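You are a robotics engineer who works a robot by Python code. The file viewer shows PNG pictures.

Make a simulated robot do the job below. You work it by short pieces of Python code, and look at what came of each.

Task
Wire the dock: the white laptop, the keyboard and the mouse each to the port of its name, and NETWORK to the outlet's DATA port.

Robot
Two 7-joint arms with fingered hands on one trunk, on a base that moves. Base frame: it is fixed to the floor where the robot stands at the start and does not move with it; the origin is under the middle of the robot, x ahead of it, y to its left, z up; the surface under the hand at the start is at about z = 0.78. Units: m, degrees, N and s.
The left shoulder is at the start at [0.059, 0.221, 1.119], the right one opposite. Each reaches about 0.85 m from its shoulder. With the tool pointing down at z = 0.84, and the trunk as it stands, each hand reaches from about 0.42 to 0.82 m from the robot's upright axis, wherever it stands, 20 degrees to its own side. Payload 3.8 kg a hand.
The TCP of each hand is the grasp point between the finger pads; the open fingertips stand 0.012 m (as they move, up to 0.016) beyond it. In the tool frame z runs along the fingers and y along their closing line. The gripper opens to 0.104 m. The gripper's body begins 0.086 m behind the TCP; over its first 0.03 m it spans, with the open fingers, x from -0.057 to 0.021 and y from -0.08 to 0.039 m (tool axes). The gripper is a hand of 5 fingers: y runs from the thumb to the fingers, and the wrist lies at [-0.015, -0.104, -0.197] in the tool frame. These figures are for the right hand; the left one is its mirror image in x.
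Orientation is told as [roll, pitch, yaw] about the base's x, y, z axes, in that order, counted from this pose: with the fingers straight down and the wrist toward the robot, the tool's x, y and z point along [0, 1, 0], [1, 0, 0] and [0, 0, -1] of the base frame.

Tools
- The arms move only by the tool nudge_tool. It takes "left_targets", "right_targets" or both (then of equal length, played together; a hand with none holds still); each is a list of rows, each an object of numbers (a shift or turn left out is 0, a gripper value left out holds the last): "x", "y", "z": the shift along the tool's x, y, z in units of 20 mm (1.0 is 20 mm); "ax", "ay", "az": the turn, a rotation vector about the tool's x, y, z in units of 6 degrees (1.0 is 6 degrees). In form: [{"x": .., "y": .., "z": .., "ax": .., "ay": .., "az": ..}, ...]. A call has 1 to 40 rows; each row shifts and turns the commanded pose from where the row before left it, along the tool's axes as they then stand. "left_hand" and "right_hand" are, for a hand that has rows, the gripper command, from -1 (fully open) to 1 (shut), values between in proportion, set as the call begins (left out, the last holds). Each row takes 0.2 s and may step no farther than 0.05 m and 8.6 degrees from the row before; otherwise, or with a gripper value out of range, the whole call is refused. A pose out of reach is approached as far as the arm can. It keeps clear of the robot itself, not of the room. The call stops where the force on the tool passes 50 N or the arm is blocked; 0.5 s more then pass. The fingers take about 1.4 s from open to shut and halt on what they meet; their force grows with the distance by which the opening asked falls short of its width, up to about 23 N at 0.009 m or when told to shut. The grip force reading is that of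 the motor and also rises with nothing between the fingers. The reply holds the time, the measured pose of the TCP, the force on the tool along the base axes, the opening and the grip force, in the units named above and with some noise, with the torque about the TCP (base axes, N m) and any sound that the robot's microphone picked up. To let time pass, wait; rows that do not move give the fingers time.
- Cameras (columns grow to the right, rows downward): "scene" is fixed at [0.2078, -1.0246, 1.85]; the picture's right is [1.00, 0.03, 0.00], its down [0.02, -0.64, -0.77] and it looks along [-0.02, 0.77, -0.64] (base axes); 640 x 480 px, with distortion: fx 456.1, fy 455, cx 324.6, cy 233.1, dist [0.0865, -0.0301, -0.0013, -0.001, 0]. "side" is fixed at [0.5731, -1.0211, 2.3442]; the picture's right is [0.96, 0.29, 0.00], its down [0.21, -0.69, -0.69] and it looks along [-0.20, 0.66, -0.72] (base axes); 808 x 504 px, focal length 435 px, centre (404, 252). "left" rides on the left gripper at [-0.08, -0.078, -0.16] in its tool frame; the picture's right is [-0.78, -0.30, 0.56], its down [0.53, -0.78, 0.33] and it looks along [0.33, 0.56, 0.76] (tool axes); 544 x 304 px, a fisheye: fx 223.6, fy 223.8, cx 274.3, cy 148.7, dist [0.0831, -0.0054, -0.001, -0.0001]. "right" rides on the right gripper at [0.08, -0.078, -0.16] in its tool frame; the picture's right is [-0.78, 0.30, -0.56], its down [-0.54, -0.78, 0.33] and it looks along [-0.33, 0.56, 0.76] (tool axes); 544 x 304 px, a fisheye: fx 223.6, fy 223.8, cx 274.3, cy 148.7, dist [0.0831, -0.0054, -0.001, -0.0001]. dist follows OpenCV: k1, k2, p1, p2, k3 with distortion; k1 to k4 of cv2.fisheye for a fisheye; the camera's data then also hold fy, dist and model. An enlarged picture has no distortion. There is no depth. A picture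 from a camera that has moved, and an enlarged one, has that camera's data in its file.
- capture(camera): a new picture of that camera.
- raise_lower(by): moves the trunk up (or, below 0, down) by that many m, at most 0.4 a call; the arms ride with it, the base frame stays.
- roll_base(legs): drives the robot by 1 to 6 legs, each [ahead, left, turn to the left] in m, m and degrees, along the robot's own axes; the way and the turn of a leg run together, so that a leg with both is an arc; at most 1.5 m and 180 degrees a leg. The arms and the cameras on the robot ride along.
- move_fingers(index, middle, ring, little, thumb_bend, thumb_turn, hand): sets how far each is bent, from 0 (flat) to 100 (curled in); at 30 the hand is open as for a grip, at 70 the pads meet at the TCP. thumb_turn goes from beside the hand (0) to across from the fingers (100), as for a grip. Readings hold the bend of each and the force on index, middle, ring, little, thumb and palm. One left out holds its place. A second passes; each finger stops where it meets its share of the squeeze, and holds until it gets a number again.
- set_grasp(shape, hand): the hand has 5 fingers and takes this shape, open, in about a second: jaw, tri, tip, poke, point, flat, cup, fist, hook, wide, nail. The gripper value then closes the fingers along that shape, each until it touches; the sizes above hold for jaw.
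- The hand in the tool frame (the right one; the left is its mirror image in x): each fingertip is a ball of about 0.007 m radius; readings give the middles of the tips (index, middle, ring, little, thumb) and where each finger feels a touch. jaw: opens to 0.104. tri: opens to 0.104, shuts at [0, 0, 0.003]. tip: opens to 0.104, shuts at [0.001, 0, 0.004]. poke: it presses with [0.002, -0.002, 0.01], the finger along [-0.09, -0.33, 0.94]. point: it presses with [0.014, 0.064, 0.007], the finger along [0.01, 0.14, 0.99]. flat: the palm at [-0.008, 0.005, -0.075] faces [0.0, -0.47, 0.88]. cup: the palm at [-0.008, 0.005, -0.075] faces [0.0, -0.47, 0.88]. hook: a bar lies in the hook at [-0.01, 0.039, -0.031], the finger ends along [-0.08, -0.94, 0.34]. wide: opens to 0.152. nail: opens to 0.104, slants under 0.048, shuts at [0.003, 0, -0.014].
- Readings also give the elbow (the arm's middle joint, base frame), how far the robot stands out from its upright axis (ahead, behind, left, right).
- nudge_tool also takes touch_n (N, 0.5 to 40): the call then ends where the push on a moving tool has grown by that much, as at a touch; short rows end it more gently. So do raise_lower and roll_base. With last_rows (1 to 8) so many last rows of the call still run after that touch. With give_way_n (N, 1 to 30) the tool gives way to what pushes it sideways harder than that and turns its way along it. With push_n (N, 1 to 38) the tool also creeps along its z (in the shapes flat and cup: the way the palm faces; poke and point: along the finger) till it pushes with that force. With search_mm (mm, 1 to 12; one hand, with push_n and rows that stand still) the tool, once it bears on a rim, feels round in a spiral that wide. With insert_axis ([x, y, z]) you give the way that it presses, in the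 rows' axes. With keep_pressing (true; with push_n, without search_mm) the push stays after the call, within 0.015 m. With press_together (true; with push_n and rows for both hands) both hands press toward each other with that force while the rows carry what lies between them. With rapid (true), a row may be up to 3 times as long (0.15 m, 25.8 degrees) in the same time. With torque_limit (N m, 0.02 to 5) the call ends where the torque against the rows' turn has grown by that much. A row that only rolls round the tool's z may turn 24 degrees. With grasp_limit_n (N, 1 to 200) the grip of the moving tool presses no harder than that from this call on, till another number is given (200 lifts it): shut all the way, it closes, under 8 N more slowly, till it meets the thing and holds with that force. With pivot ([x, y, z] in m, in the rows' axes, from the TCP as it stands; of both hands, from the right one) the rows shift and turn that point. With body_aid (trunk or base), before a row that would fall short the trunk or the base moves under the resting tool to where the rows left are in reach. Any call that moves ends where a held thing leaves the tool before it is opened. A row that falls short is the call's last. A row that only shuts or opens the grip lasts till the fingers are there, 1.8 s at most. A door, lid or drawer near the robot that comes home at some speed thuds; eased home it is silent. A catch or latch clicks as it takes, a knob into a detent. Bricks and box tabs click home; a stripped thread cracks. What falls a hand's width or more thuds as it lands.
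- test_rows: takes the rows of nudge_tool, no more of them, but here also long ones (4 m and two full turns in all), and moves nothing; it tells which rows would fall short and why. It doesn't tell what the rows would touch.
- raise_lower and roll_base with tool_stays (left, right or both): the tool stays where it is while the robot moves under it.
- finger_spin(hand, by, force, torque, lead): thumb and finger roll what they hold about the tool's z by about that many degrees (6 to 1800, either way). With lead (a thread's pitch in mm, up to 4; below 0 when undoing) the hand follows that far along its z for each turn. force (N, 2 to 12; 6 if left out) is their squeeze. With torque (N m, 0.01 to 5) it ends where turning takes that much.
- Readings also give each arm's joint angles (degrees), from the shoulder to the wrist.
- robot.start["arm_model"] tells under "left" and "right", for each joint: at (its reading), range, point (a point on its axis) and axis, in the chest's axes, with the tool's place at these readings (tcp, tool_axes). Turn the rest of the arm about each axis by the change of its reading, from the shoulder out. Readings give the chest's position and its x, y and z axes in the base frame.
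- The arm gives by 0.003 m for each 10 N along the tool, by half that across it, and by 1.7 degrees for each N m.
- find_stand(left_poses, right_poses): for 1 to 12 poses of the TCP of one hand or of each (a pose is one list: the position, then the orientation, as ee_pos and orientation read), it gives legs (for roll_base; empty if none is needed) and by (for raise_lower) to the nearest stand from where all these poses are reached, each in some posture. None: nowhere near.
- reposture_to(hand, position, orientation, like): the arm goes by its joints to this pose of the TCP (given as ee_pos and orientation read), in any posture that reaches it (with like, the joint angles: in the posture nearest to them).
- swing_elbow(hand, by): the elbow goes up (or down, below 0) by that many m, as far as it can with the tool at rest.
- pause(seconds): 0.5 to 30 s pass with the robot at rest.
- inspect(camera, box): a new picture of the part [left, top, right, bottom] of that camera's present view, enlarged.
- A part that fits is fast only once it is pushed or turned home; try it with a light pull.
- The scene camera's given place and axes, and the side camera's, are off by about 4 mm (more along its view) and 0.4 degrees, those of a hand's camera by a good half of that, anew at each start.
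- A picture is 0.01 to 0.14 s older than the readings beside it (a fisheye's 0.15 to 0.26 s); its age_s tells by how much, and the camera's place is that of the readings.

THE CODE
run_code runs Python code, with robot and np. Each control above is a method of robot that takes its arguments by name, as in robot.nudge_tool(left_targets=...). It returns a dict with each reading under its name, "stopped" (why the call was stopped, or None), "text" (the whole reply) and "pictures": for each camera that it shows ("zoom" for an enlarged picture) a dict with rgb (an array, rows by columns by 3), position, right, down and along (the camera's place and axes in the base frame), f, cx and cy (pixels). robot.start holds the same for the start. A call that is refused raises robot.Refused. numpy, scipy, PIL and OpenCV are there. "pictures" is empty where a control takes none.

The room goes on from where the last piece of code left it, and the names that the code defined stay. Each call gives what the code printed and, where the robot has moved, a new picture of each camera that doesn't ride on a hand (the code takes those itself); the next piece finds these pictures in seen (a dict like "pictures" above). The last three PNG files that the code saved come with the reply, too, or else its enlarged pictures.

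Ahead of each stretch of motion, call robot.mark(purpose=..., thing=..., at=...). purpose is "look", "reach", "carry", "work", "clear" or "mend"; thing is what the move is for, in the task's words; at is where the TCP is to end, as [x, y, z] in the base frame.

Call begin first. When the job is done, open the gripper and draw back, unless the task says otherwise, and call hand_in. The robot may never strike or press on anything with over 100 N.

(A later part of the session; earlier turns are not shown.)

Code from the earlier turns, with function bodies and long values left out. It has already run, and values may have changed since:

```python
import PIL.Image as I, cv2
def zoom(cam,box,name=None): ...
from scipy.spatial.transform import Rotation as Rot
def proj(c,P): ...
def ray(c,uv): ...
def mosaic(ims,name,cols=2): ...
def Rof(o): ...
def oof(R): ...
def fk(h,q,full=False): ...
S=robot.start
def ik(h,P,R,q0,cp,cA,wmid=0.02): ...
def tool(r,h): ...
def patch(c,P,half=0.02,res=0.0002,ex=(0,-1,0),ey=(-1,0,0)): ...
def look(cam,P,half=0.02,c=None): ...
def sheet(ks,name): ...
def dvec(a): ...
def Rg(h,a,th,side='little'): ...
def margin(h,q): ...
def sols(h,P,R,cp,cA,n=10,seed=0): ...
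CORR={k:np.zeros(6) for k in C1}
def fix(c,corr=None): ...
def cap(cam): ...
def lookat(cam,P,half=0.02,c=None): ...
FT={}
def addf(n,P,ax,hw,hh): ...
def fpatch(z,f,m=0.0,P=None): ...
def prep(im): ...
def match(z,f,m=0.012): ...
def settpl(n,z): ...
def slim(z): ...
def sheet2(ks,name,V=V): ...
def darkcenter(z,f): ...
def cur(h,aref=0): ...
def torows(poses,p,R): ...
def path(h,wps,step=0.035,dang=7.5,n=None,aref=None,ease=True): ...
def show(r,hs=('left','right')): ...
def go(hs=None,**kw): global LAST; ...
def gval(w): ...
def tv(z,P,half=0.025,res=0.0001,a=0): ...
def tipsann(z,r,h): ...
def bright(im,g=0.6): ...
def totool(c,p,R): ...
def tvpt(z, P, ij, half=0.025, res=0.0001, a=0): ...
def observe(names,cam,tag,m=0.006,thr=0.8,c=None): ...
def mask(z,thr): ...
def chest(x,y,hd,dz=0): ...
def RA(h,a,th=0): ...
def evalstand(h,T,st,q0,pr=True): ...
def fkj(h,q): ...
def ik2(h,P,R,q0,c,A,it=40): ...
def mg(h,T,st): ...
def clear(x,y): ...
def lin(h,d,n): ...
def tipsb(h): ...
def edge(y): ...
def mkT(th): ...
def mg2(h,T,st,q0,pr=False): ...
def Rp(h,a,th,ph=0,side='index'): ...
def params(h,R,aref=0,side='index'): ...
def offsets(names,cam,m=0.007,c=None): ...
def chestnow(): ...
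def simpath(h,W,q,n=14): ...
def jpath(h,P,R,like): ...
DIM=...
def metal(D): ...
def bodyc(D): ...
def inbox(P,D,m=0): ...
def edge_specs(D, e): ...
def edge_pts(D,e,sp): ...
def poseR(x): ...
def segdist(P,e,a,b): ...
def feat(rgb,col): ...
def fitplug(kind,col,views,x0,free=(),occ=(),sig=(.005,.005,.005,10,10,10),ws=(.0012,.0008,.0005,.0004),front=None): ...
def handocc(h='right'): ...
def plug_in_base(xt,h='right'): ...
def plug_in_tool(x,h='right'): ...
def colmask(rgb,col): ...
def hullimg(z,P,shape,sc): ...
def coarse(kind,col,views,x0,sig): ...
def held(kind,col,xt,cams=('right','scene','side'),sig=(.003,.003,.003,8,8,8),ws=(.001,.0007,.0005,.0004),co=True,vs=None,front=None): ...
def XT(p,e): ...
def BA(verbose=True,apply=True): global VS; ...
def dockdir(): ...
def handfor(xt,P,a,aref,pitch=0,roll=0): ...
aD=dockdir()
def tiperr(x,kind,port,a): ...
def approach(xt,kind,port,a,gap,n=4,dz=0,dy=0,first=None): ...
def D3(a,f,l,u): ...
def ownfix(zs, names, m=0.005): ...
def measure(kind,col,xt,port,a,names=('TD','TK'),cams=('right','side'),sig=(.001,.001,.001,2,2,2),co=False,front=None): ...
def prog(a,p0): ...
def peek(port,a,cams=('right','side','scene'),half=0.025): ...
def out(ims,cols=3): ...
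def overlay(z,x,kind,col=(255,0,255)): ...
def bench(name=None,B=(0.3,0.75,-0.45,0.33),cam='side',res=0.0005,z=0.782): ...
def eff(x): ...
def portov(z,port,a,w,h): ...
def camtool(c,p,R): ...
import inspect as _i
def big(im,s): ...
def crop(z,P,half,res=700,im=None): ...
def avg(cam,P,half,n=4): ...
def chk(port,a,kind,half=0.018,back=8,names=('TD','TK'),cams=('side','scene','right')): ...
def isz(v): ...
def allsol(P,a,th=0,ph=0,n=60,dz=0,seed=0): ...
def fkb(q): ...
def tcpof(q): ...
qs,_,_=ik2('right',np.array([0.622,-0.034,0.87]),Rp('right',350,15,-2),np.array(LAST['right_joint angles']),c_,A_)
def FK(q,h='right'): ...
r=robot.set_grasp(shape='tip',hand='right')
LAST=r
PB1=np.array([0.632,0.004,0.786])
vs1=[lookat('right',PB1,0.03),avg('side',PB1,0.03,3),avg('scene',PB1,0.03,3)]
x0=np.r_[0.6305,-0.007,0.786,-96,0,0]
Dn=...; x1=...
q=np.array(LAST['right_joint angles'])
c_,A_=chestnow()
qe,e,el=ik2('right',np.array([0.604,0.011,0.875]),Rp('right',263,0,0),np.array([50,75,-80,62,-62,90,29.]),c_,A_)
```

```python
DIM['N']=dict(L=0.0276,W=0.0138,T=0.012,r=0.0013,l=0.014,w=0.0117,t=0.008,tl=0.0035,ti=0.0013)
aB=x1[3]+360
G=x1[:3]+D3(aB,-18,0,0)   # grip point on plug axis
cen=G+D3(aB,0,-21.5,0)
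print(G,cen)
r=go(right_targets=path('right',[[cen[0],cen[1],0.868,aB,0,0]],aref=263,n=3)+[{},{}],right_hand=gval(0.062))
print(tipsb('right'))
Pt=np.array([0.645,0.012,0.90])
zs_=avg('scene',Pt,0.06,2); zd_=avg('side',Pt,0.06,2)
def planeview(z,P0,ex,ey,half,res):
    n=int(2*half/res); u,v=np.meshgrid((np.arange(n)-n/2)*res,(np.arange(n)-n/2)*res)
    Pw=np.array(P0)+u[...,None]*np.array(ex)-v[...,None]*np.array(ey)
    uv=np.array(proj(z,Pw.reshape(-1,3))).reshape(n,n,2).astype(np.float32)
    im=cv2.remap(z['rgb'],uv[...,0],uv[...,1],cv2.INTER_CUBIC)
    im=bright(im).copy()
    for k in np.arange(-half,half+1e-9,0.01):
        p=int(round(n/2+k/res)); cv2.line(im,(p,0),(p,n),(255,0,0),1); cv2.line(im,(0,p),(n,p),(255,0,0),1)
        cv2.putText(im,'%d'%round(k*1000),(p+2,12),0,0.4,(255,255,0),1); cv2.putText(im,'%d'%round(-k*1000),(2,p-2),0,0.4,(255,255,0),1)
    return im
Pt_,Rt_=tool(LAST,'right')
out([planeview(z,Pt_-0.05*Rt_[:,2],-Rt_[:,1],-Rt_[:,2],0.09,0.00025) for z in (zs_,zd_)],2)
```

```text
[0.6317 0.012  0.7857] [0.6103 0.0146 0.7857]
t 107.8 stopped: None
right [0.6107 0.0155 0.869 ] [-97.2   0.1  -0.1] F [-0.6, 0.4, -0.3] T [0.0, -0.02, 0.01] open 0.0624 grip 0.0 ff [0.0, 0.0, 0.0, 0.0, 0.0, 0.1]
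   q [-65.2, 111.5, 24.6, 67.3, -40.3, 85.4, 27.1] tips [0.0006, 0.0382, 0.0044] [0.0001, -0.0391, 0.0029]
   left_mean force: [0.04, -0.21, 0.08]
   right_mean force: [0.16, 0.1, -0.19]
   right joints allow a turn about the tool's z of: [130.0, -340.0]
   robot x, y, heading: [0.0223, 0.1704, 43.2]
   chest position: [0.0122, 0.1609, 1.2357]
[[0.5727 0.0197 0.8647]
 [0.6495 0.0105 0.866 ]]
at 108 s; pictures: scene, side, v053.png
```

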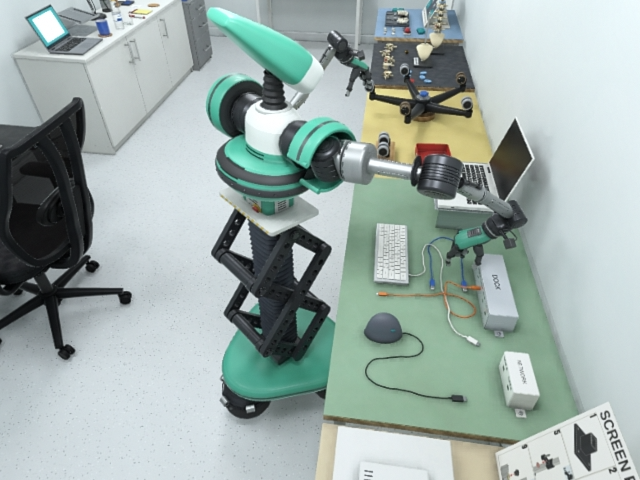

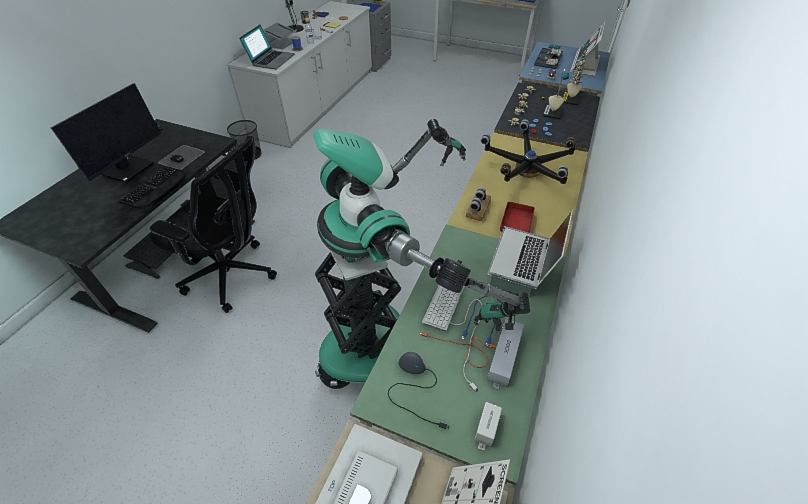

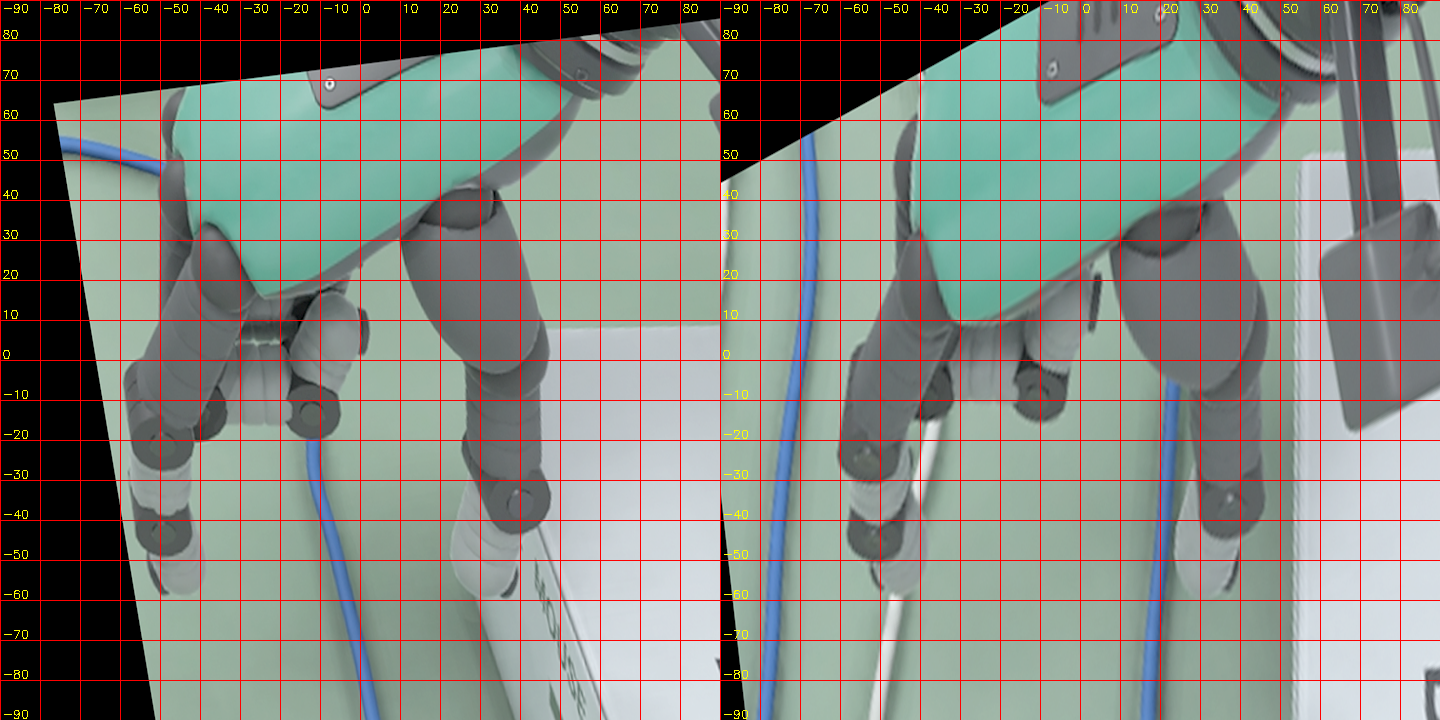

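```python
rr_=robot.capture(camera='side'); print([l for l in rr_['text'].split('\n') if l.startswith('right')][:12])
Pt_,Rt_=tool(LAST,'right'); print(Pt_,Rt_)
tb=tipsb('right'); ims=[]
for c in ('scene','side','right'):
    z=lookat(c,tb.mean(0),0.05); im=bright(z['rgb']).copy()
    for p in list(tb)+[Pt_]:
        u,v=np.array(proj(z,p)).ravel()[:2]; rad=0.007/np.linalg.norm(p-np.array(z['position']))*z['f']
        cv2.circle(im,(int(u),int(v)),int(rad),(255,0,255),1)
    ims.append(im)
out(ims,3)
```

```text
[]
[0.6107 0.0155 0.869 ] [[-0.1253 -0.9921 -0.002 ]
 [-0.9921  0.1253 -0.0015]
 [ 0.0017  0.0017 -1.    ]]
at 108 s; pictures: v054.png
```

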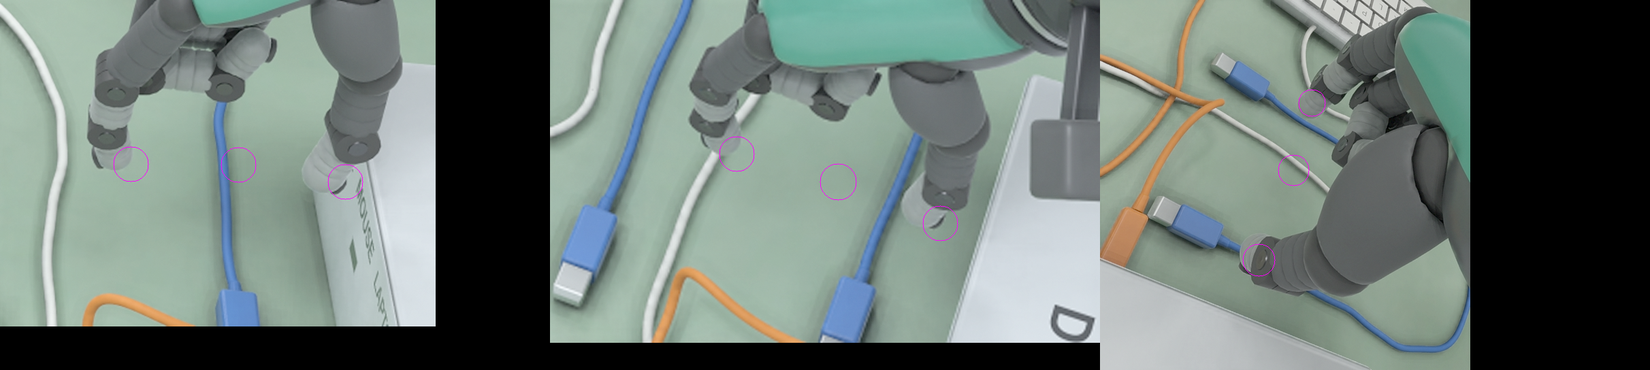

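```python
zr_=[lookat('right',FT[n]['P'],0.02) for n in ('TD','TK')]
print(np.array(zr_[0]['position']), Pt_+Rt_@np.array([0.08,-0.078,-0.16]))
print(ownfix(zr_,('TD','TK'),m=0.012))
print(rr_['text'][:1500])
zs_=lookat('scene',FT['TD']['P'],0.03); zd_=lookat('side',FT['TD']['P'],0.03)
ims=[]
for z in (zs_,zd_,lookat('right',FT['TD']['P'],0.03)):
    im=z['rgb'].copy()
    for n in ('TD','TK','pLA','pMO'):
        u,v=np.array(proj(z,FT[n]['P'])).ravel()[:2]; cv2.circle(im,(int(u),int(v)),4,(255,0,255),1)
    ims.append(im)
out(ims,3)
```

```text
[ 0.6772 -0.0739  1.0276] [ 0.6784 -0.0734  1.029 ]
own shift [-0.12 -0.53 -0.34] 2
[-0.0001 -0.0005 -0.0003]
taken
at 108 s; pictures: v055.png
```

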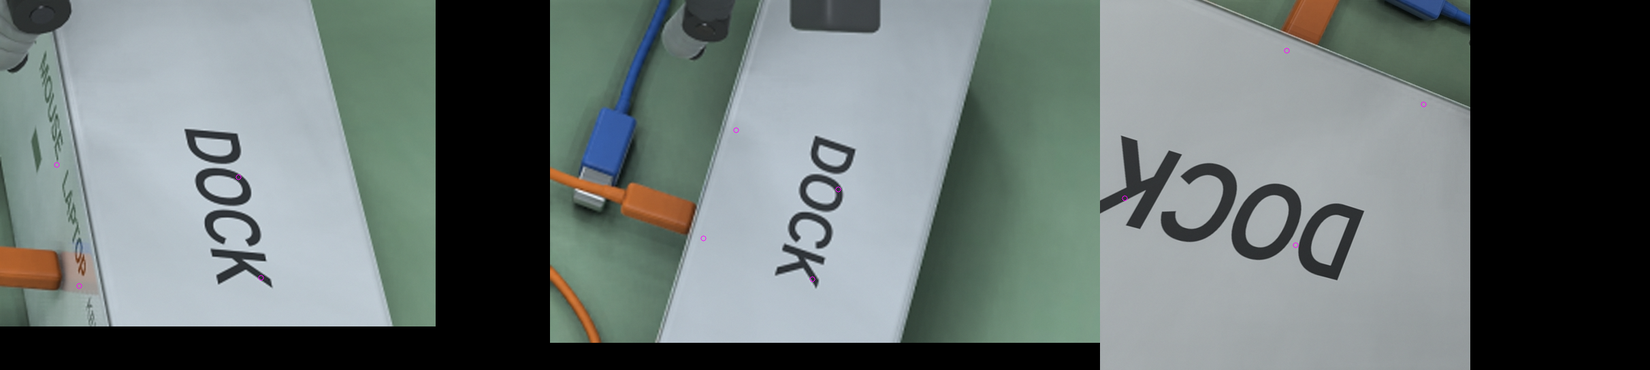

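```python
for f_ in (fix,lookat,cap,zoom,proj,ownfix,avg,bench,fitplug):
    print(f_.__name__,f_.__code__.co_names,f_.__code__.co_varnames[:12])
print(CORR)
print(zs_['position'],vs1[2]['position'],zd_['position'],vs1[1]['position'])
print({k:v for k,v in zs_.items() if k!='rgb'})
print({k:v for k,v in vs1[2].items() if k!='rgb'})
```

```text
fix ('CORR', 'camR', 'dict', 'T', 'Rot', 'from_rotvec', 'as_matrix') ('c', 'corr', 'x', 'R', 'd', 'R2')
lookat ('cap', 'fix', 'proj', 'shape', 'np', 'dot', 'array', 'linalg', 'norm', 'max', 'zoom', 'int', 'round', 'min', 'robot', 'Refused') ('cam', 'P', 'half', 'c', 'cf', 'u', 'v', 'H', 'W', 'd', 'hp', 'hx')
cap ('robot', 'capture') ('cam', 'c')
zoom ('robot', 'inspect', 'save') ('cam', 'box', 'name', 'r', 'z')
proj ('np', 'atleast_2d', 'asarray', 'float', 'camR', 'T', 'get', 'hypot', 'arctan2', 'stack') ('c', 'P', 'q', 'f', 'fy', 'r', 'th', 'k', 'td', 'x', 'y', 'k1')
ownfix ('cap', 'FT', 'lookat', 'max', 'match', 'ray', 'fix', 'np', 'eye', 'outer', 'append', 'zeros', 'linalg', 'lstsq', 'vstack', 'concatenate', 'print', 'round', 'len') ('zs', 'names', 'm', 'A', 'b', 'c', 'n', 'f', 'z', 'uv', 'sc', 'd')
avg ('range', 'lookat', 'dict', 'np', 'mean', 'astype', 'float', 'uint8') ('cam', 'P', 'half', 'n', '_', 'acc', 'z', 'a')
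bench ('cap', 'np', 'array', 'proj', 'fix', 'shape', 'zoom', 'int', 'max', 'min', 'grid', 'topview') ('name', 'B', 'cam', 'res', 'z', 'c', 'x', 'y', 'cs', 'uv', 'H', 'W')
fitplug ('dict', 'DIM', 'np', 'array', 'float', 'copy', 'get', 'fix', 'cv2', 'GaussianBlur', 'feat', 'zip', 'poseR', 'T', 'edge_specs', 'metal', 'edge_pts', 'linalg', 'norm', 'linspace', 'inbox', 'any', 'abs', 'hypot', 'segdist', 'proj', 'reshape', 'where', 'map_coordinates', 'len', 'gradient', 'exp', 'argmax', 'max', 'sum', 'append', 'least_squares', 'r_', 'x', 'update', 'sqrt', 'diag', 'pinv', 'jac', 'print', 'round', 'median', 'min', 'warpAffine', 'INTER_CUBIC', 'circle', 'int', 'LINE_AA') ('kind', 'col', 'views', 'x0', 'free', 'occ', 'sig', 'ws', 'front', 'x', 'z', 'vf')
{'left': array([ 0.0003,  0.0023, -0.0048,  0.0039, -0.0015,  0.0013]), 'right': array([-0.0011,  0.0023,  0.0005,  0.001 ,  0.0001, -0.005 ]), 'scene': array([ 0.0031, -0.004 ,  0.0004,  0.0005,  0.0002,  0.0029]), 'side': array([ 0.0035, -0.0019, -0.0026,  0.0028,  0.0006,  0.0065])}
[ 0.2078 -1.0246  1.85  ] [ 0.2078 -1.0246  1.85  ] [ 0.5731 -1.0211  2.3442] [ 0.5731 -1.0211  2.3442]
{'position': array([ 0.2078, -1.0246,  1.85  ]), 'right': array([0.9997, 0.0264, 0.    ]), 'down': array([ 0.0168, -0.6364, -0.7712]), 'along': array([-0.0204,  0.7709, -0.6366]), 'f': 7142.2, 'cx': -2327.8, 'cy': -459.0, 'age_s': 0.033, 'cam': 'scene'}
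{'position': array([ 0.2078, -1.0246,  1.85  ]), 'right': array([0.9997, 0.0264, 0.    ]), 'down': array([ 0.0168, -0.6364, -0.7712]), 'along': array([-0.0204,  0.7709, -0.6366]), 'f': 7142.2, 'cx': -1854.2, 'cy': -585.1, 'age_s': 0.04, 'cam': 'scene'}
at 108 s; pictures: none, as the robot has not moved
```

```python
def chest_at(tr):
    # tr: trunk height over the start (0..0.11)
    f=tr/0.11; hd=np.radians(43.2); Rz=Rot.from_rotvec([0,0,hd]).as_matrix()
    c=np.array([0.0223,0.1704,0])+Rz@np.array([0.0212+(-0.0139-0.0212)*f,0,1.1259+0.11*f])
    return c,Rz@Rot.from_rotvec([0,np.radians(9.9+(3.4-9.9)*f),0]).as_matrix()
print(chest_at(0.11),chestnow())
q=np.array(LAST['right_joint angles'])
for tr,zz_ in [(0.11,0.869),(0.09,0.849),(0.07,0.829),(0.05,0.809),(0.035,0.794)]:
    q,e,el=ik2('right',np.array([0.6103,0.0146,zz_]),Rp('right',263,0,0),q,*chest_at(tr)); print(tr,np.round(q),round(e,4),np.round(el,2))
q1=q.copy()
for nm,P,a,th in [('lift',[0.6,0,0.86],270,0),('mid',[0.6,-0.08,0.87],310,10),('NW',[0.64,-0.133,0.822],354,18),('up',[0.58,-0.06,0.87],310,5),('blue2',[0.531,0.012,0.793],263,0),('park',[0.52,-0.15,0.793],290,0),('up',[0.45,-0.1,0.86],230,0),('A',[0.372,-0.037,0.773],177.5,0),('cr',[0.5,0.1,0.78],140,0),('LP',[0.624,0.255,0.885],84.5,0)]:
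    q,e,el=ik2('right',np.array(P),Rp('right',a,th,0),q,*chest_at(0.035),it=80); print(nm,np.round(q),round(e,4),np.round(el,2))
```

```text
(array([0.0122, 0.1609, 1.2359]), array([[ 0.7277, -0.6845,  0.0432],
       [ 0.6833,  0.729 ,  0.0406],
       [-0.0593,  0.    ,  0.9982]])) (array([0.0122, 0.1609, 1.2357]), array([[ 0.7275, -0.6847,  0.0443],
       [ 0.6835,  0.7288,  0.0415],
       [-0.0607,  0.0001,  0.9982]]))
0.11 [-60. 121.   7.  67. -26.  81.  20.] 0.0 [ 0.47 -0.05  1.28]
0.09 [-57. 119.   6.  69. -28.  81.  21.] 0.0 [ 0.47 -0.06  1.26]
0.07 [-54. 117.   6.  71. -30.  80.  22.] 0.0 [ 0.47 -0.06  1.24]
0.05 [-50. 115.   6.  72. -32.  80.  23.] 0.0 [ 0.48 -0.07  1.22]
0.035 [-48. 114.   5.  73. -34.  80.  24.] 0.0 [ 0.48 -0.07  1.2 ]
lift [-21. 110.  -8.  83. -45.  90.  26.] 0.0 [ 0.45 -0.11  1.23]
mid [ -5. 116. -27.  99. -73.  87.   6.] 0.0 [ 0.43 -0.12  1.26]
NW [  16.  113.  -55.  111. -116.   69.   -9.] 0.0 [ 0.4  -0.16  1.25]
up [ -2. 116. -27. 101. -69.  87.   4.] 0.0 [ 0.43 -0.12  1.27]
blue2 [  7.  99. -35.  96. -55.  80.  40.] 0.0 [ 0.43 -0.15  1.18]
park [ 13. 112. -60.  96. -61.  75.   2.] 0.0 [ 0.41 -0.16  1.24]
up [ 38. 130. -83. 112. -31.  67.  35.] 0.0 [ 0.32 -0.19  1.3 ]
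A [ 14. 125. -94. 131.  46.  31.  -3.] 0.0 [ 0.37 -0.16  1.3 ]
cr [ 49. 112. -91. 134.  11. -19.  74.] 0.0 [ 0.36 -0.2   1.22]
LP [ 81.  72. -84. 116.  44. -87.  97.] 0.0 [ 0.48 -0.07  1.12]
at 108 s; pictures: none, as the robot has not moved
```

```python
r=robot.raise_lower(by=-0.062,touch_n=4); LAST=r; show(r,('right',))
print(tipsb('right'))
Pq=np.array([0.62,0.014,0.795])
vq=[fix(lookat(c,Pq,0.045)) for c in ('scene','side','right')]
out([bright(v['rgb']) for v in vq],3)
```

```text
t 112.2 stopped: None
right [0.6121 0.0151 0.807 ] [-97.2   0.1  -0.1] F [0.6, -0.3, 0.2] T [-0.01, 0.0, -0.02] open 0.0623 grip 0.1 ff [0.1, 0.0, 0.0, 0.0, 0.0, 0.0]
   q [-50.9, 115.5, 6.3, 71.6, -32.2, 80.9, 23.0] tips [0.0006, 0.0382, 0.0044] [0.0001, -0.0391, 0.0029]
   robot x, y, heading: [0.0224, 0.1705, 43.2]
   chest position: [0.0253, 0.1736, 1.1727]
[[0.5741 0.0193 0.8027]
 [0.6509 0.0101 0.804 ]]
at 112 s; pictures: scene, side, v056.png
```

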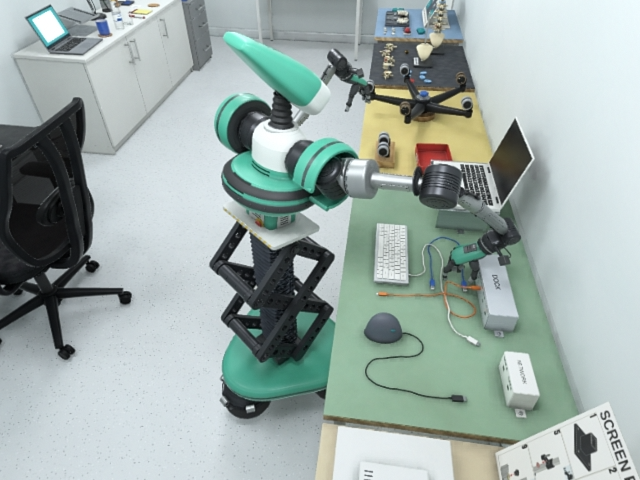

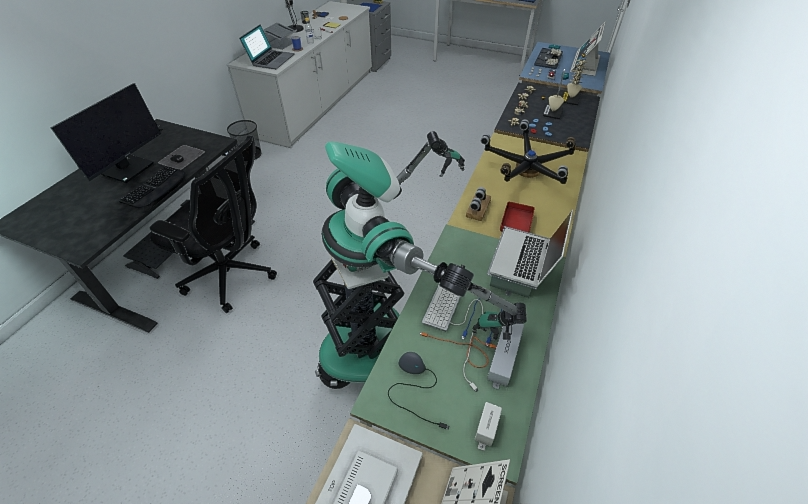

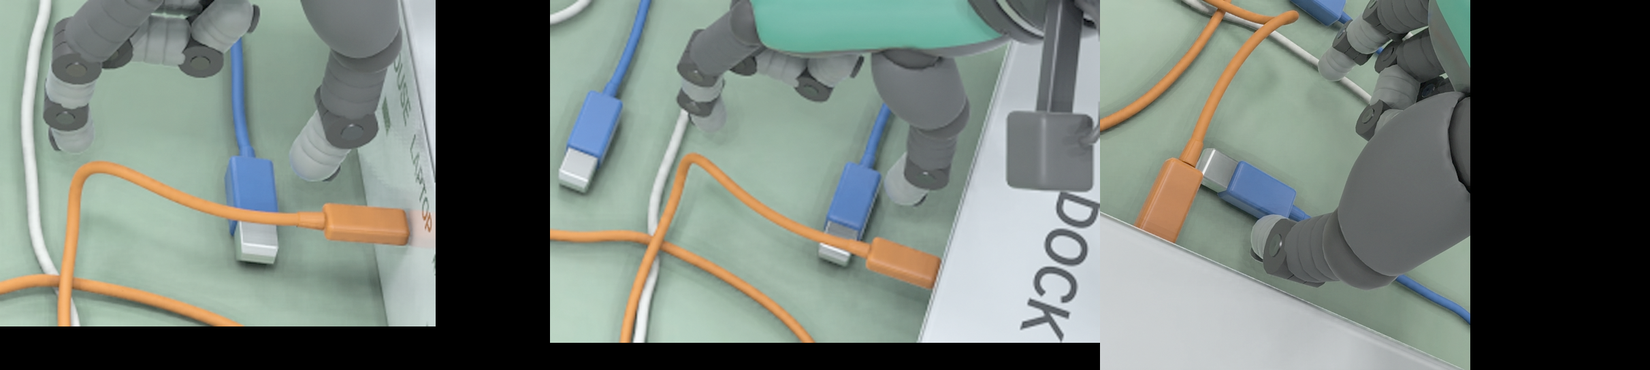

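```python
rows=lin('right',[-0.0015,0.0,-0.011],3)+lin('right',[0,0,-0.006],6)
r=go(right_targets=rows,touch_n=2)
print(tipsb('right'))
r=go(right_targets=lin('right',[0,0,0.0006],1)+[{}]*3,right_hand=1,grasp_limit_n=5)
print(tipsb('right'))
Pq=np.array([0.612,0.006,0.787])
vq=[lookat(c,Pq,0.035) for c in ('scene','side','right')]
out([bright(crop(fix(v),Pq,0.035)) for v in vq],3)
```

```text
t 114.4 stopped: stopped in row 9 (right hand): the force on the tool changed by as much as was asked; the commanded pose now lies on the row's line, as far along as the tool got
right [0.6093 0.0151 0.7902] [-97.2   0.1  -0.1] F [0.4, -0.3, 1.2] T [0.01, 0.02, 0.03] open 0.0623 grip 0.0 ff [0.8, 0.1, 0.1, 0.0, 0.3, 0.0]
   q [-55.1, 116.1, 8.1, 70.5, -31.0, 79.4, 21.9] tips [0.0006, 0.0382, 0.0044] [0.0001, -0.0391, 0.0029]
   right_touch: [[0.0035, 0.0411, 0.0114], -, -, -, -]
   right joints allow a turn about the tool's z of: [280.0, -180.0]
   robot x, y, heading: [0.0223, 0.1704, 43.2]
   chest position: [0.0252, 0.1738, 1.1727]
   stopped in row 9 (right hand): the force on the tool changed by as much as was asked; the commanded pose now lies on the row's line, as far along as the tool got
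[[0.5713 0.0193 0.7859]
 [0.6481 0.0101 0.7872]]
t 115.8 stopped: None
right [0.6101 0.0151 0.7919] [-97.2   0.1  -0.1] F [-0.5, -0.5, 0.4] T [0.0, -0.01, -0.02] open 0.0316 grip 0.1 ff [0.0, 0.0, 0.0, 0.0, 0.1, 0.1]
   q [-54.8, 116.0, 7.9, 70.5, -31.2, 79.5, 21.8] tips [-0.0015, 0.0196, 0.0037] [0.0003, -0.0261, 0.0031]
   left_mean force: [0.03, -0.19, 0.19]
   right_mean force: [0.13, 0.05, 0.31]
   right joints allow a turn about the tool's z of: [280.0, -180.0]
   robot x, y, heading: [0.0223, 0.1704, 43.2]
   chest position: [0.0254, 0.1738, 1.1727]
[[0.5908 0.019  0.7882]
 [0.636  0.0115 0.7888]]
at 116 s; pictures: scene, side, v057.png
```

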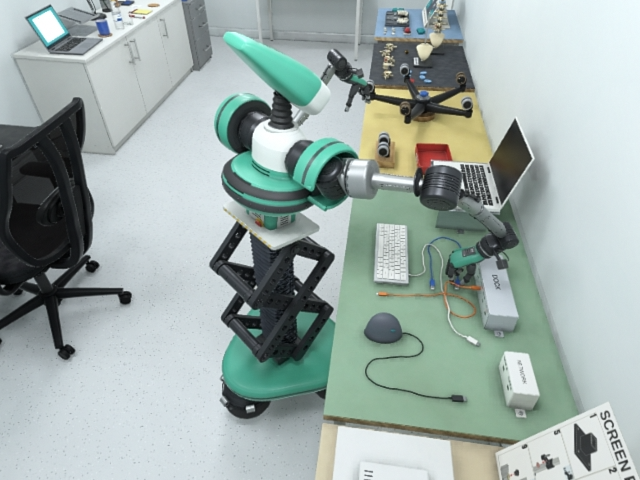

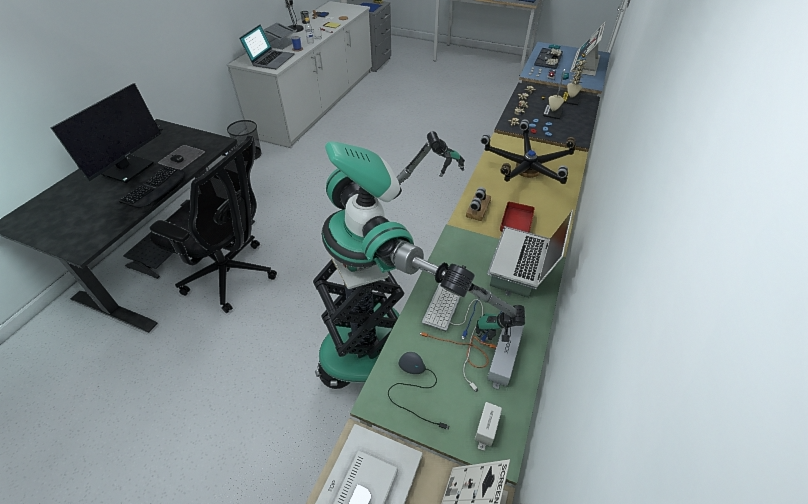

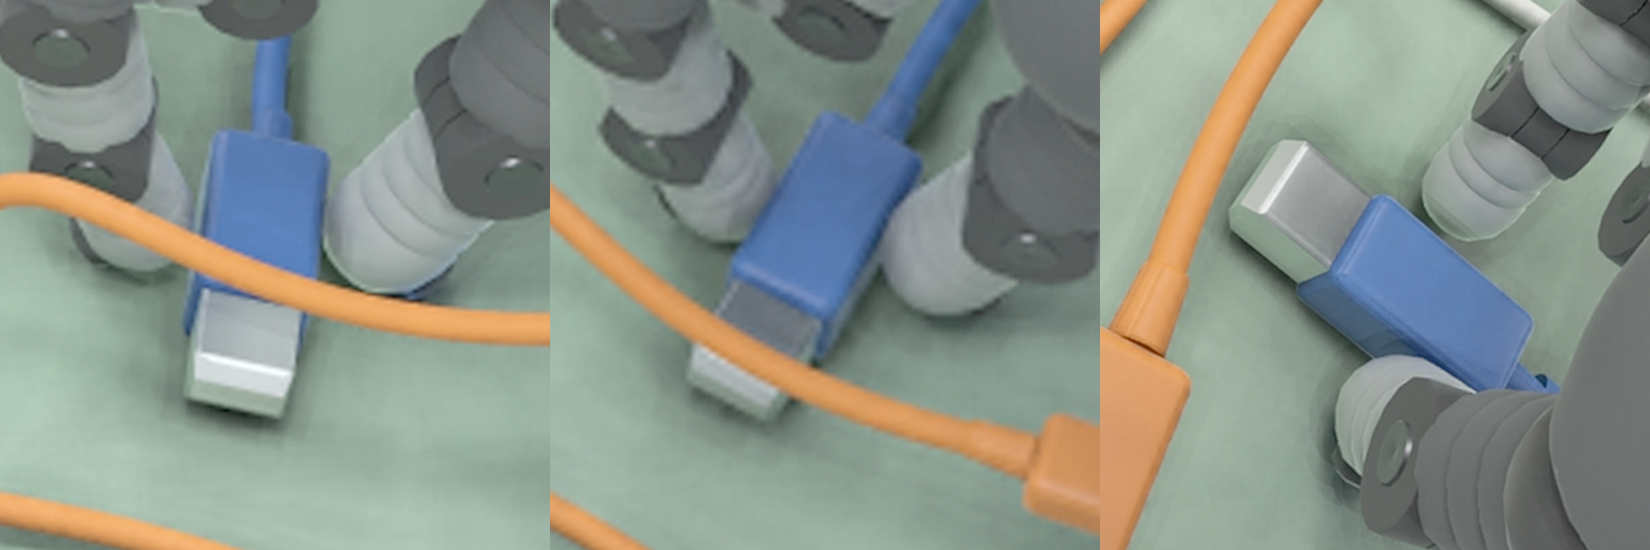

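```python
r=go(right_targets=[{},{}])
robot.mark(purpose="carry",thing="network lead's plug to the dock's NETWORK port",at=[0.62,-0.13,0.82])
if min(LAST['right_finger forces'][0],LAST['right_finger forces'][4])>2:
    r=go(right_targets=lin('right',[0.0005,0.004,0.012],2)+lin('right',[0.0005,0.004,0.04],3)+[{},{}])
xtN=XT([0.017,-0.001,0.0055],[0,0,0])
print(xtN)
xN,xtN,vsN=held('N','blue',xtN,sig=(0.003,0.003,0.003,10,10,10))
print(xtN)
```

```text
t 117.4 stopped: None
right [0.6101 0.015  0.7922] [-97.2   0.1  -0.1] F [0.8, -1.3, 0.8] T [0.02, 0.07, -0.03] open 0.0082 grip 4.9 ff [5.9, 0.1, 0.0, 0.0, 5.0, 0.0]
   q [-54.8, 116.0, 7.9, 70.5, -31.2, 79.5, 21.8] tips [0.0002, 0.0087, 0.0042] [0.0, -0.0171, 0.0028]
   left_mean force: [0.23, 0.1, -0.03]
   right_mean force: [0.15, -0.02, 0.71]
   right_touch: [[0.0018, 0.0057, 0.0046], -, -, -, [-0.0008, -0.012, 0.0028]]
   right joints allow a turn about the tool's z of: [280.0, -180.0]
   robot x, y, heading: [0.0224, 0.1704, 43.2]
   chest position: [0.0253, 0.1738, 1.1727]
t 119.2 stopped: None
right [0.6102 0.022  0.8452] [-97.2   0.1  -0.1] F [0.1, -0.7, -0.2] T [-0.01, -0.01, 0.01] open 0.0081 grip 5.6 ff [4.8, 0.0, 0.1, 0.0, 4.8, 0.0]
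   q [-39.9, 114.8, 1.4, 75.7, -34.5, 84.2, 26.7] tips [0.0002, 0.0087, 0.0042] [0.0001, -0.0161, 0.0029]
   left_mean force: [0.16, -0.16, 0.12]
   right_mean force: [0.0, -0.28, 0.13]
   right_touch: [[0.0003, 0.0039, 0.0034], -, -, -, [-0.001, -0.011, 0.0034]]
   right joints allow a turn about the tool's z of: [290.0, -340.0]
   robot x, y, heading: [0.0223, 0.1704, 43.2]
   chest position: [0.0254, 0.1738, 1.1727]
(array([ 0.017 , -0.001 ,  0.0055]), array([[ 1.,  0.,  0.],
       [ 0., -1.,  0.],
       [ 0.,  0., -1.]]))
plug [0.6096 0.007  0.8376] yaw,pitch,roll [-101.9    1.2    1.3] sd [0.05 0.1  0.11] [0.3 0.4 0.7] n [66, 70, 54] med 0.54 {}
in tool [14.9064 -1.2577  7.6676] [-4.7  1.3  1.4]
(array([ 0.0149, -0.0013,  0.0077]), array([[ 0.9964,  0.0826,  0.0207],
       [ 0.0821, -0.9963,  0.0257],
       [ 0.0228, -0.024 , -0.9995]]))
at 119 s; pictures: scene, side, v058.png
```

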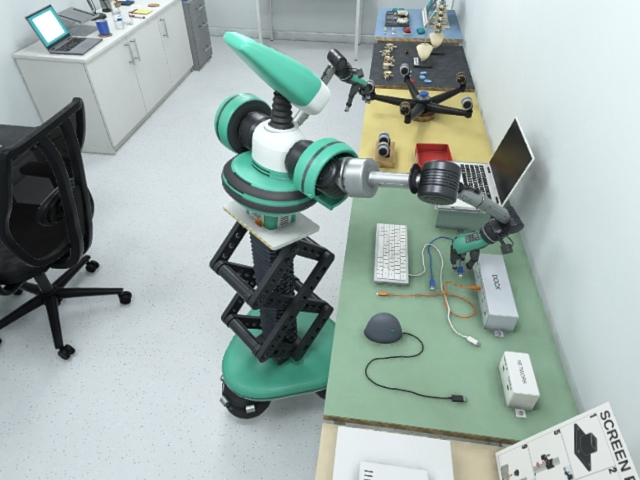

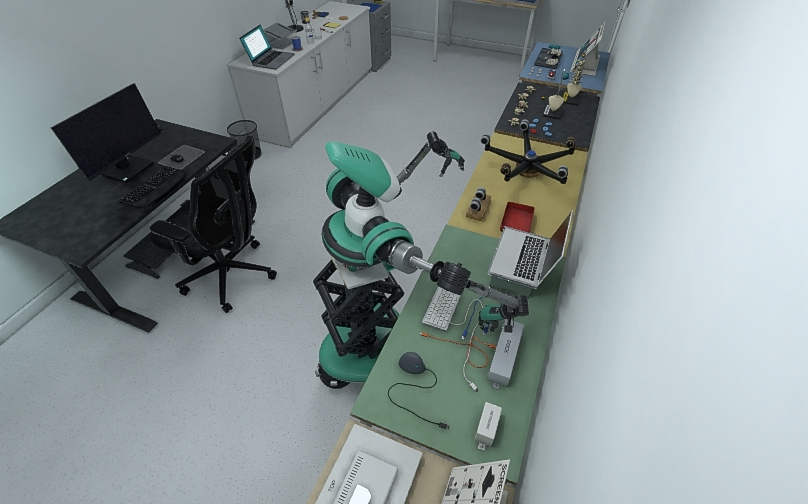

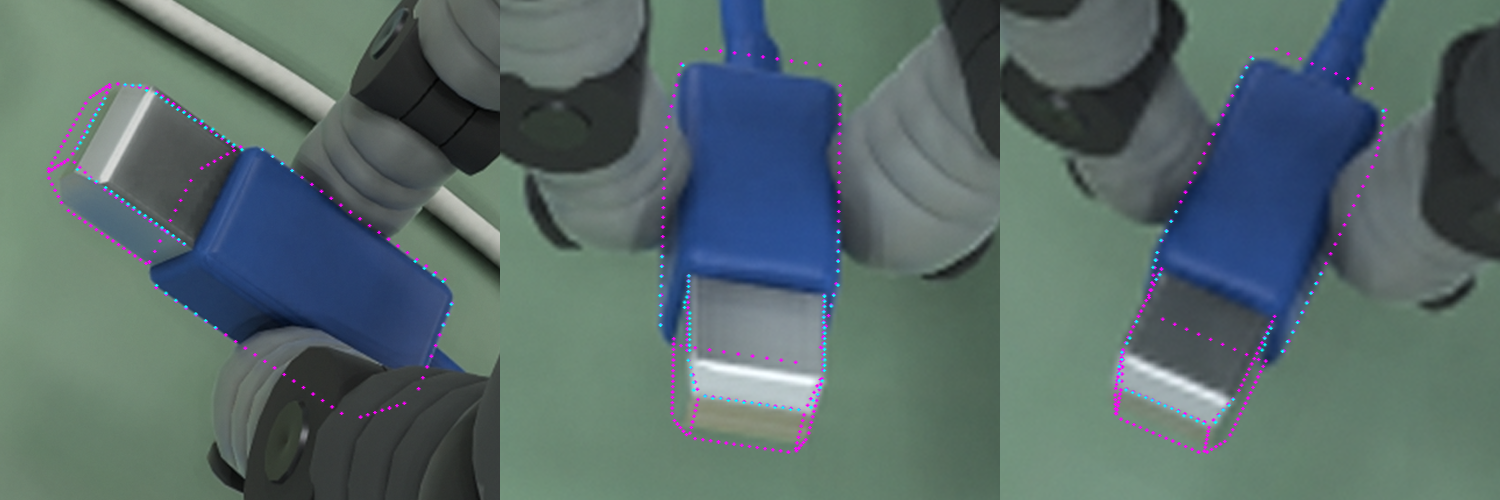

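```python
vs=[lookat('right',xN[:3],0.025),avg('scene',xN[:3],0.025,3),avg('side',xN[:3],0.025,3)]
ownfix([vs[0]]+[lookat('right',FT[n]['P'],0.02) for n in ('TD','TK')],('TD','TK'))
DIM['N'].update(l=0.013,tl=0.003,ti=0.0013,L=0.0272)
xx,Dn,ims=fitplug('N','blue',vs,xN,free=('L','W','T','l','tl','ti','w','t'),occ=handocc('right') if callable(handocc) else (),sig=(0.002,0.002,0.002,3,3,3),ws=(0.0008,0.0006,0.0004))
out([bright(i) for i in ims]+[bright(crop(fix(v),xN[:3]+D3(xN[3],4,0,0),0.013)) for v in vs],3)
```

```text
own shift [-1.29 -0.53 -0.64] 2
plug [0.6096 0.007  0.8375] yaw,pitch,roll [-102.2    1.5    1. ] sd [0.13 0.57 0.21] [0.3 0.9 0.8] n [61, 65, 47] med 0.48 {'L': 27.64, 'W': 13.83, 'T': 11.52, 'l': 12.86, 'tl': 1.46, 'ti': 1.6, 'w': 11.72, 't': 7.51}
at 119 s; pictures: v059.png
```

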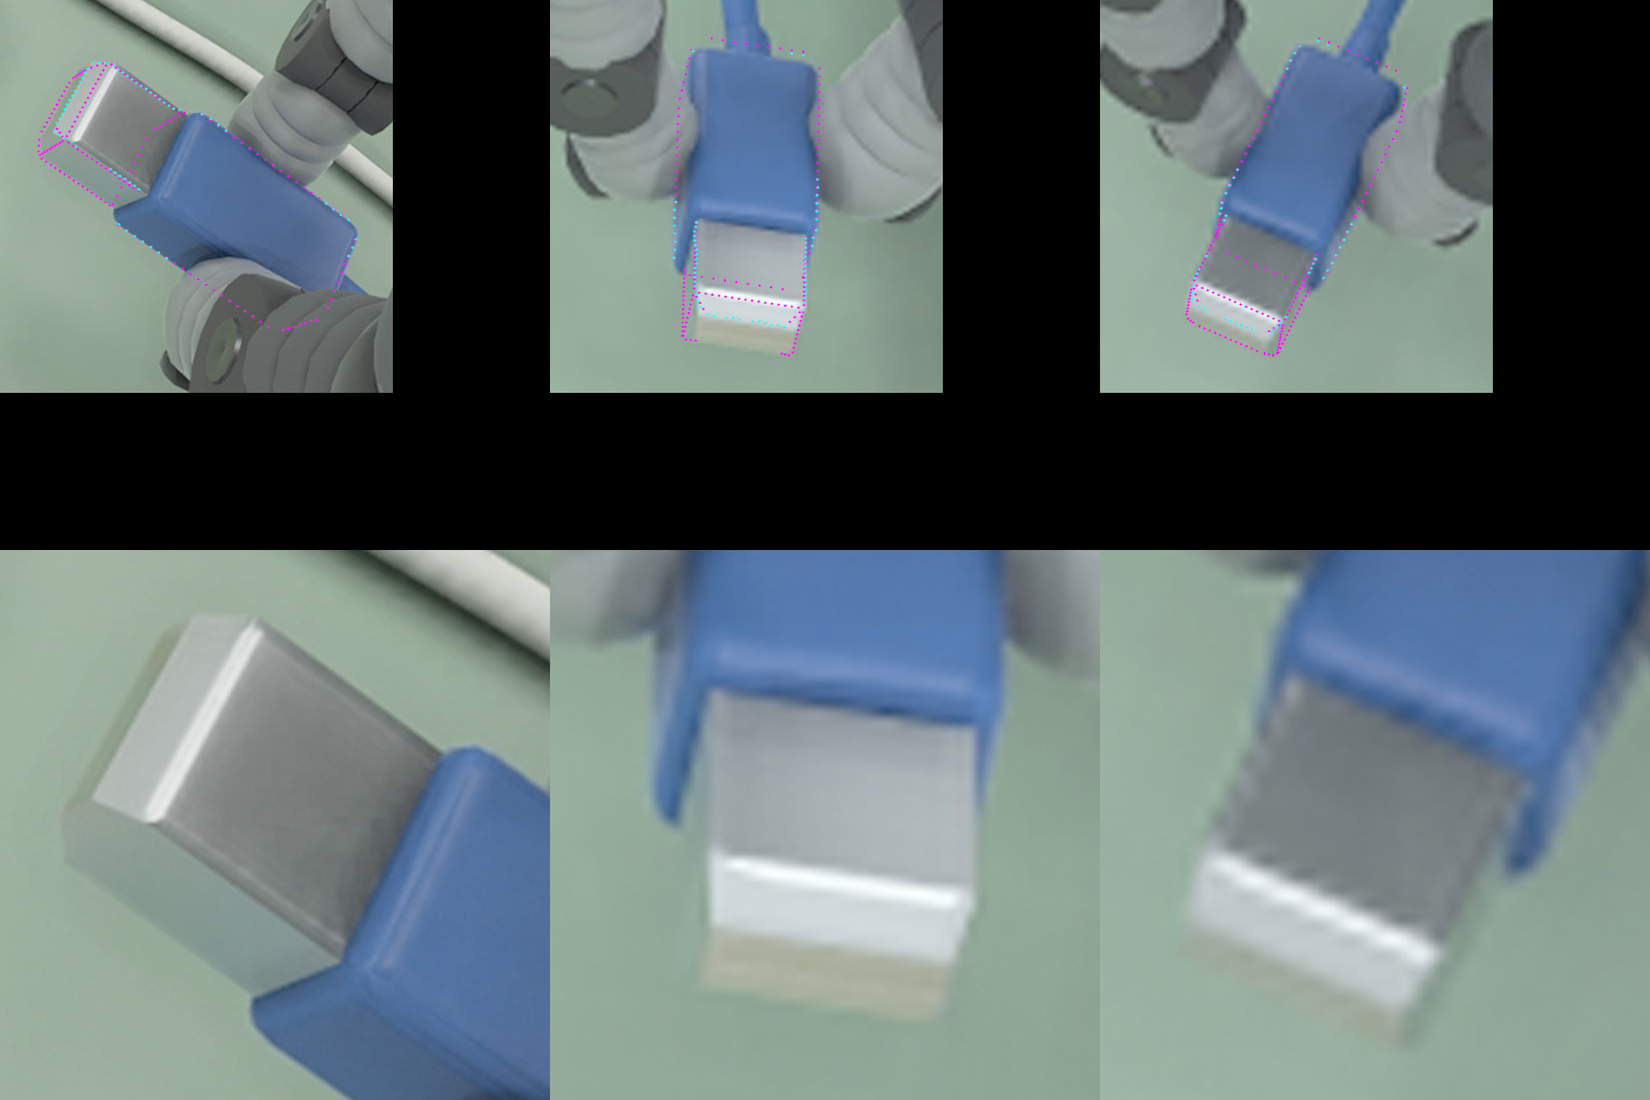

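```python
def uncrop(z,P,half,px,size):
    u,v=np.array(proj(z,np.array(P))).ravel()[:2]; d=np.linalg.norm(np.array(P)-np.array(z['position'])); hp=half/d*z['f']; s=size/(2*hp)
    return (u+(px[0]-size/2)/s, v+(px[1]-size/2)/s)
def tri3(obs):
    A=np.zeros((3,3));b=np.zeros(3);Ls=[]
    for z,uv in obs:
        d=np.array(ray(z,*uv)).ravel() if _i.signature(ray).parameters.__len__()==3 else np.array(ray(z,uv)).ravel()
        d=d[-3:]/np.linalg.norm(d[-3:]); M=np.eye(3)-np.outer(d,d); A+=M; b+=M@np.array(z['position']); Ls.append((M,np.array(z['position'])))
    P=np.linalg.solve(A,b); return P,[round(float(np.linalg.norm(M@(P-o)))*1000,2) for M,o in Ls]
vf=[fix(v) for v in vs]; Pc=xN[:3]+D3(xN[3],4,0,0)
pts={'ts_thumb':[(157,822),(972,893),(1442,952)],'ts_idx':[(260,622),(712,853),(1208,848)],'tip_thumb':[(94,800),(955,963),(1405,1012)],'tip_idx':[(190,615),(712,928),(1188,915)],'tipb_thumb':[(62,820),(942,1020),(1395,1045)]}
Rn=poseR(xx) if True else None
for k,v in pts.items():
    P,e=tri3([(vf[i],uncrop(vf[i],Pc,0.013,(v[i][0]-550*i,v[i][1]-550),550)) for i in range(3)])
    print(k,np.round(Rn.T@(P-xx[:3])*1000,2),e)
print(metal(DIM['N'])); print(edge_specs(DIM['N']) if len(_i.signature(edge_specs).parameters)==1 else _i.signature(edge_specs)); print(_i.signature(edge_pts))
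```

```text
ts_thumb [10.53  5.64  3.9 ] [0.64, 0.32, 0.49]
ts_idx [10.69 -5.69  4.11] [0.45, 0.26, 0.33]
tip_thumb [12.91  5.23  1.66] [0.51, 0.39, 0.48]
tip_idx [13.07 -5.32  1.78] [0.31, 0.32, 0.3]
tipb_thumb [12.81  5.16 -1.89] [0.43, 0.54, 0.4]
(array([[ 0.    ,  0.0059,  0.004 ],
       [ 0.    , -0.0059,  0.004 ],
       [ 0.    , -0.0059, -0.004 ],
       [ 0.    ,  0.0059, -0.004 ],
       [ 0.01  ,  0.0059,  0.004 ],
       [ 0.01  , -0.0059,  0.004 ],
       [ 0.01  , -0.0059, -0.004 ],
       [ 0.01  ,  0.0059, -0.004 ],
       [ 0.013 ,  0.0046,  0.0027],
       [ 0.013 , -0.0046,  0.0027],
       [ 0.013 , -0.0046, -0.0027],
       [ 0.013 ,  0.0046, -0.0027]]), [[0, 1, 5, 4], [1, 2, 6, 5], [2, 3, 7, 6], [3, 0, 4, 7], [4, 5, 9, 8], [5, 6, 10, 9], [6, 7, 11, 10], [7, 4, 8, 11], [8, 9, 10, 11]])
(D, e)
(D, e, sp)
at 119 s; pictures: none, as the robot has not moved
```

```python
def metal(D):
    w,t,l,tl,ti=D['w']/2,D['t']/2,D['l'],D['tl'],D['ti']; tv_=D.get('tv',ti)
    V_=[]
    for x_,a_,b_ in ((0,w,t),(l-tl,w,t),(l,w-ti,t-tv_)):
        V_+=[[x_,a_,b_],[x_,-a_,b_],[x_,-a_,-b_],[x_,a_,-b_]]
    return np.array(V_),[[0,1,5,4],[1,2,6,5],[2,3,7,6],[3,0,4,7],[4,5,9,8],[5,6,10,9],[6,7,11,10],[7,4,8,11],[8,9,10,11]]
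DIM['N']=dict(L=0.0276,W=0.0138,T=0.0118,r=0.0014,l=0.013,w=0.0117,t=0.008,tl=0.0024,ti=0.00055,tv=0.0022)
xN,xtN,_=held('N','blue',xtN,sig=(0.001,0.001,0.001,3,3,3),co=False,ws=(0.0008,0.0005,0.0004))
pNW=FT['pNW']['P']
Pf=pNW+D3(aD,-(13+18),0,0)
hp=handfor(xtN,Pf,aD,350); print(np.round(hp,4))
W=[[0.595,-0.025,0.858,272,0,0],[0.578,-0.085,0.852,305,0,0],[0.58,-0.122,0.834,345,hp[4],hp[5]],list(hp)]
rows=path('right',W,aref=263,step=0.025)
print(len(rows),robot.test_rows(right_targets=rows)['text'][:200])
r=go(right_targets=rows+[{},{},{}])
xN,xtN,err=measure('N','blue',xtN,pNW,aD,names=('TK','TD'),cams=('right','side','scene'),sig=(0.0015,0.0015,0.0015,4,4,4))
```

```text
plug [0.6095 0.0071 0.8376] yaw,pitch,roll [-102.3    1.2    1.5] sd [0.05 0.09 0.1 ] [0.2 0.5 0.6] n [71, 70, 50] med 0.56 {}
in tool [14.891  -1.2404  7.6279] [-5.1  1.3  1.6]
[  0.6085  -0.1314   0.8253 359.2878   1.1499  -1.6928]
16 every row is in reach
right fingertips at the last pose, as now bent (base frame): [[0.61, -0.14, 0.82], [0.599, -0.127, 0.881], [0.583, -0.123, 0.887], [0.571, -0.123, 0.892], [0.609, -0.115, 0.821]]
t 123.0 stopped: None
right [ 0.6104 -0.1315  0.8244] [-0.4  1.  -1.3] F [0.1, 0.8, -0.2] T [0.02, 0.0, -0.03] open 0.0082 grip 5.1 ff [4.7, 0.0, 0.0, 0.1, 4.9, 0.0]
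   q [-12.8, 123.3, -38.6, 106.8, -93.6, 58.7, -27.5] tips [0.0002, 0.0087, 0.0042] [0.0001, -0.0161, 0.0029]
   left_mean force: [0.15, -0.08, 0.26]
   right_mean force: [0.66, -0.09, -0.21]
   right_touch: [[0.0008, 0.0034, 0.004], -, -, -, [0.0001, -0.0115, 0.0035]]
   right joints allow a turn about the tool's z of: [240.0, -230.0]
   robot x, y, heading: [0.0223, 0.1705, 43.2]
   chest position: [0.0253, 0.1738, 1.1727]
own shift [-1.35 -0.88 -0.71] 2
plug [ 0.6235 -0.1306  0.8159] yaw,pitch,roll [-4.8 -5.8  1.8] sd [0.1  0.13 0.19] [0.5 0.9 0.8] n [58, 19, 5] med 0.45 {}
Traceback (most recent call last):
  File "code113", line 16, in <module>
    xN,xtN,err=measure('N','blue',xtN,pNW,aD,names=('TK','TD'),cams=('right','side','scene'),sig=(0.0015,0.0015,0.0015,4,4,4))
               ~~~~~~~^^^^^^^^^^^^^^^^^^^^^^^^^^^^^^^^^^^^^^^^^^^^^^^^^^^^^^^^^^^^^^^^^^^^^^^^^^^^^^^^^^^^^^^^^^^^^^^^^^^^^^^^
  File "code64", line 21, in measure
    e=tiperr(x,kind,port,a); y=x.copy(); y[:3]-=s
  File "code61", line 14, in tiperr
    t=x[:3]+poseR(x)[:,0]*DIM[kind]['l']; d=t-FT[port]['P']; e=np.array([d@dvec(a),d@dvec(a+90),d[2]])*1000
                                              ~~^^^^^^
TypeError: unhashable type: 'numpy.ndarray'
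at 126 s; pictures: scene, side, v060.png, v061.png
```

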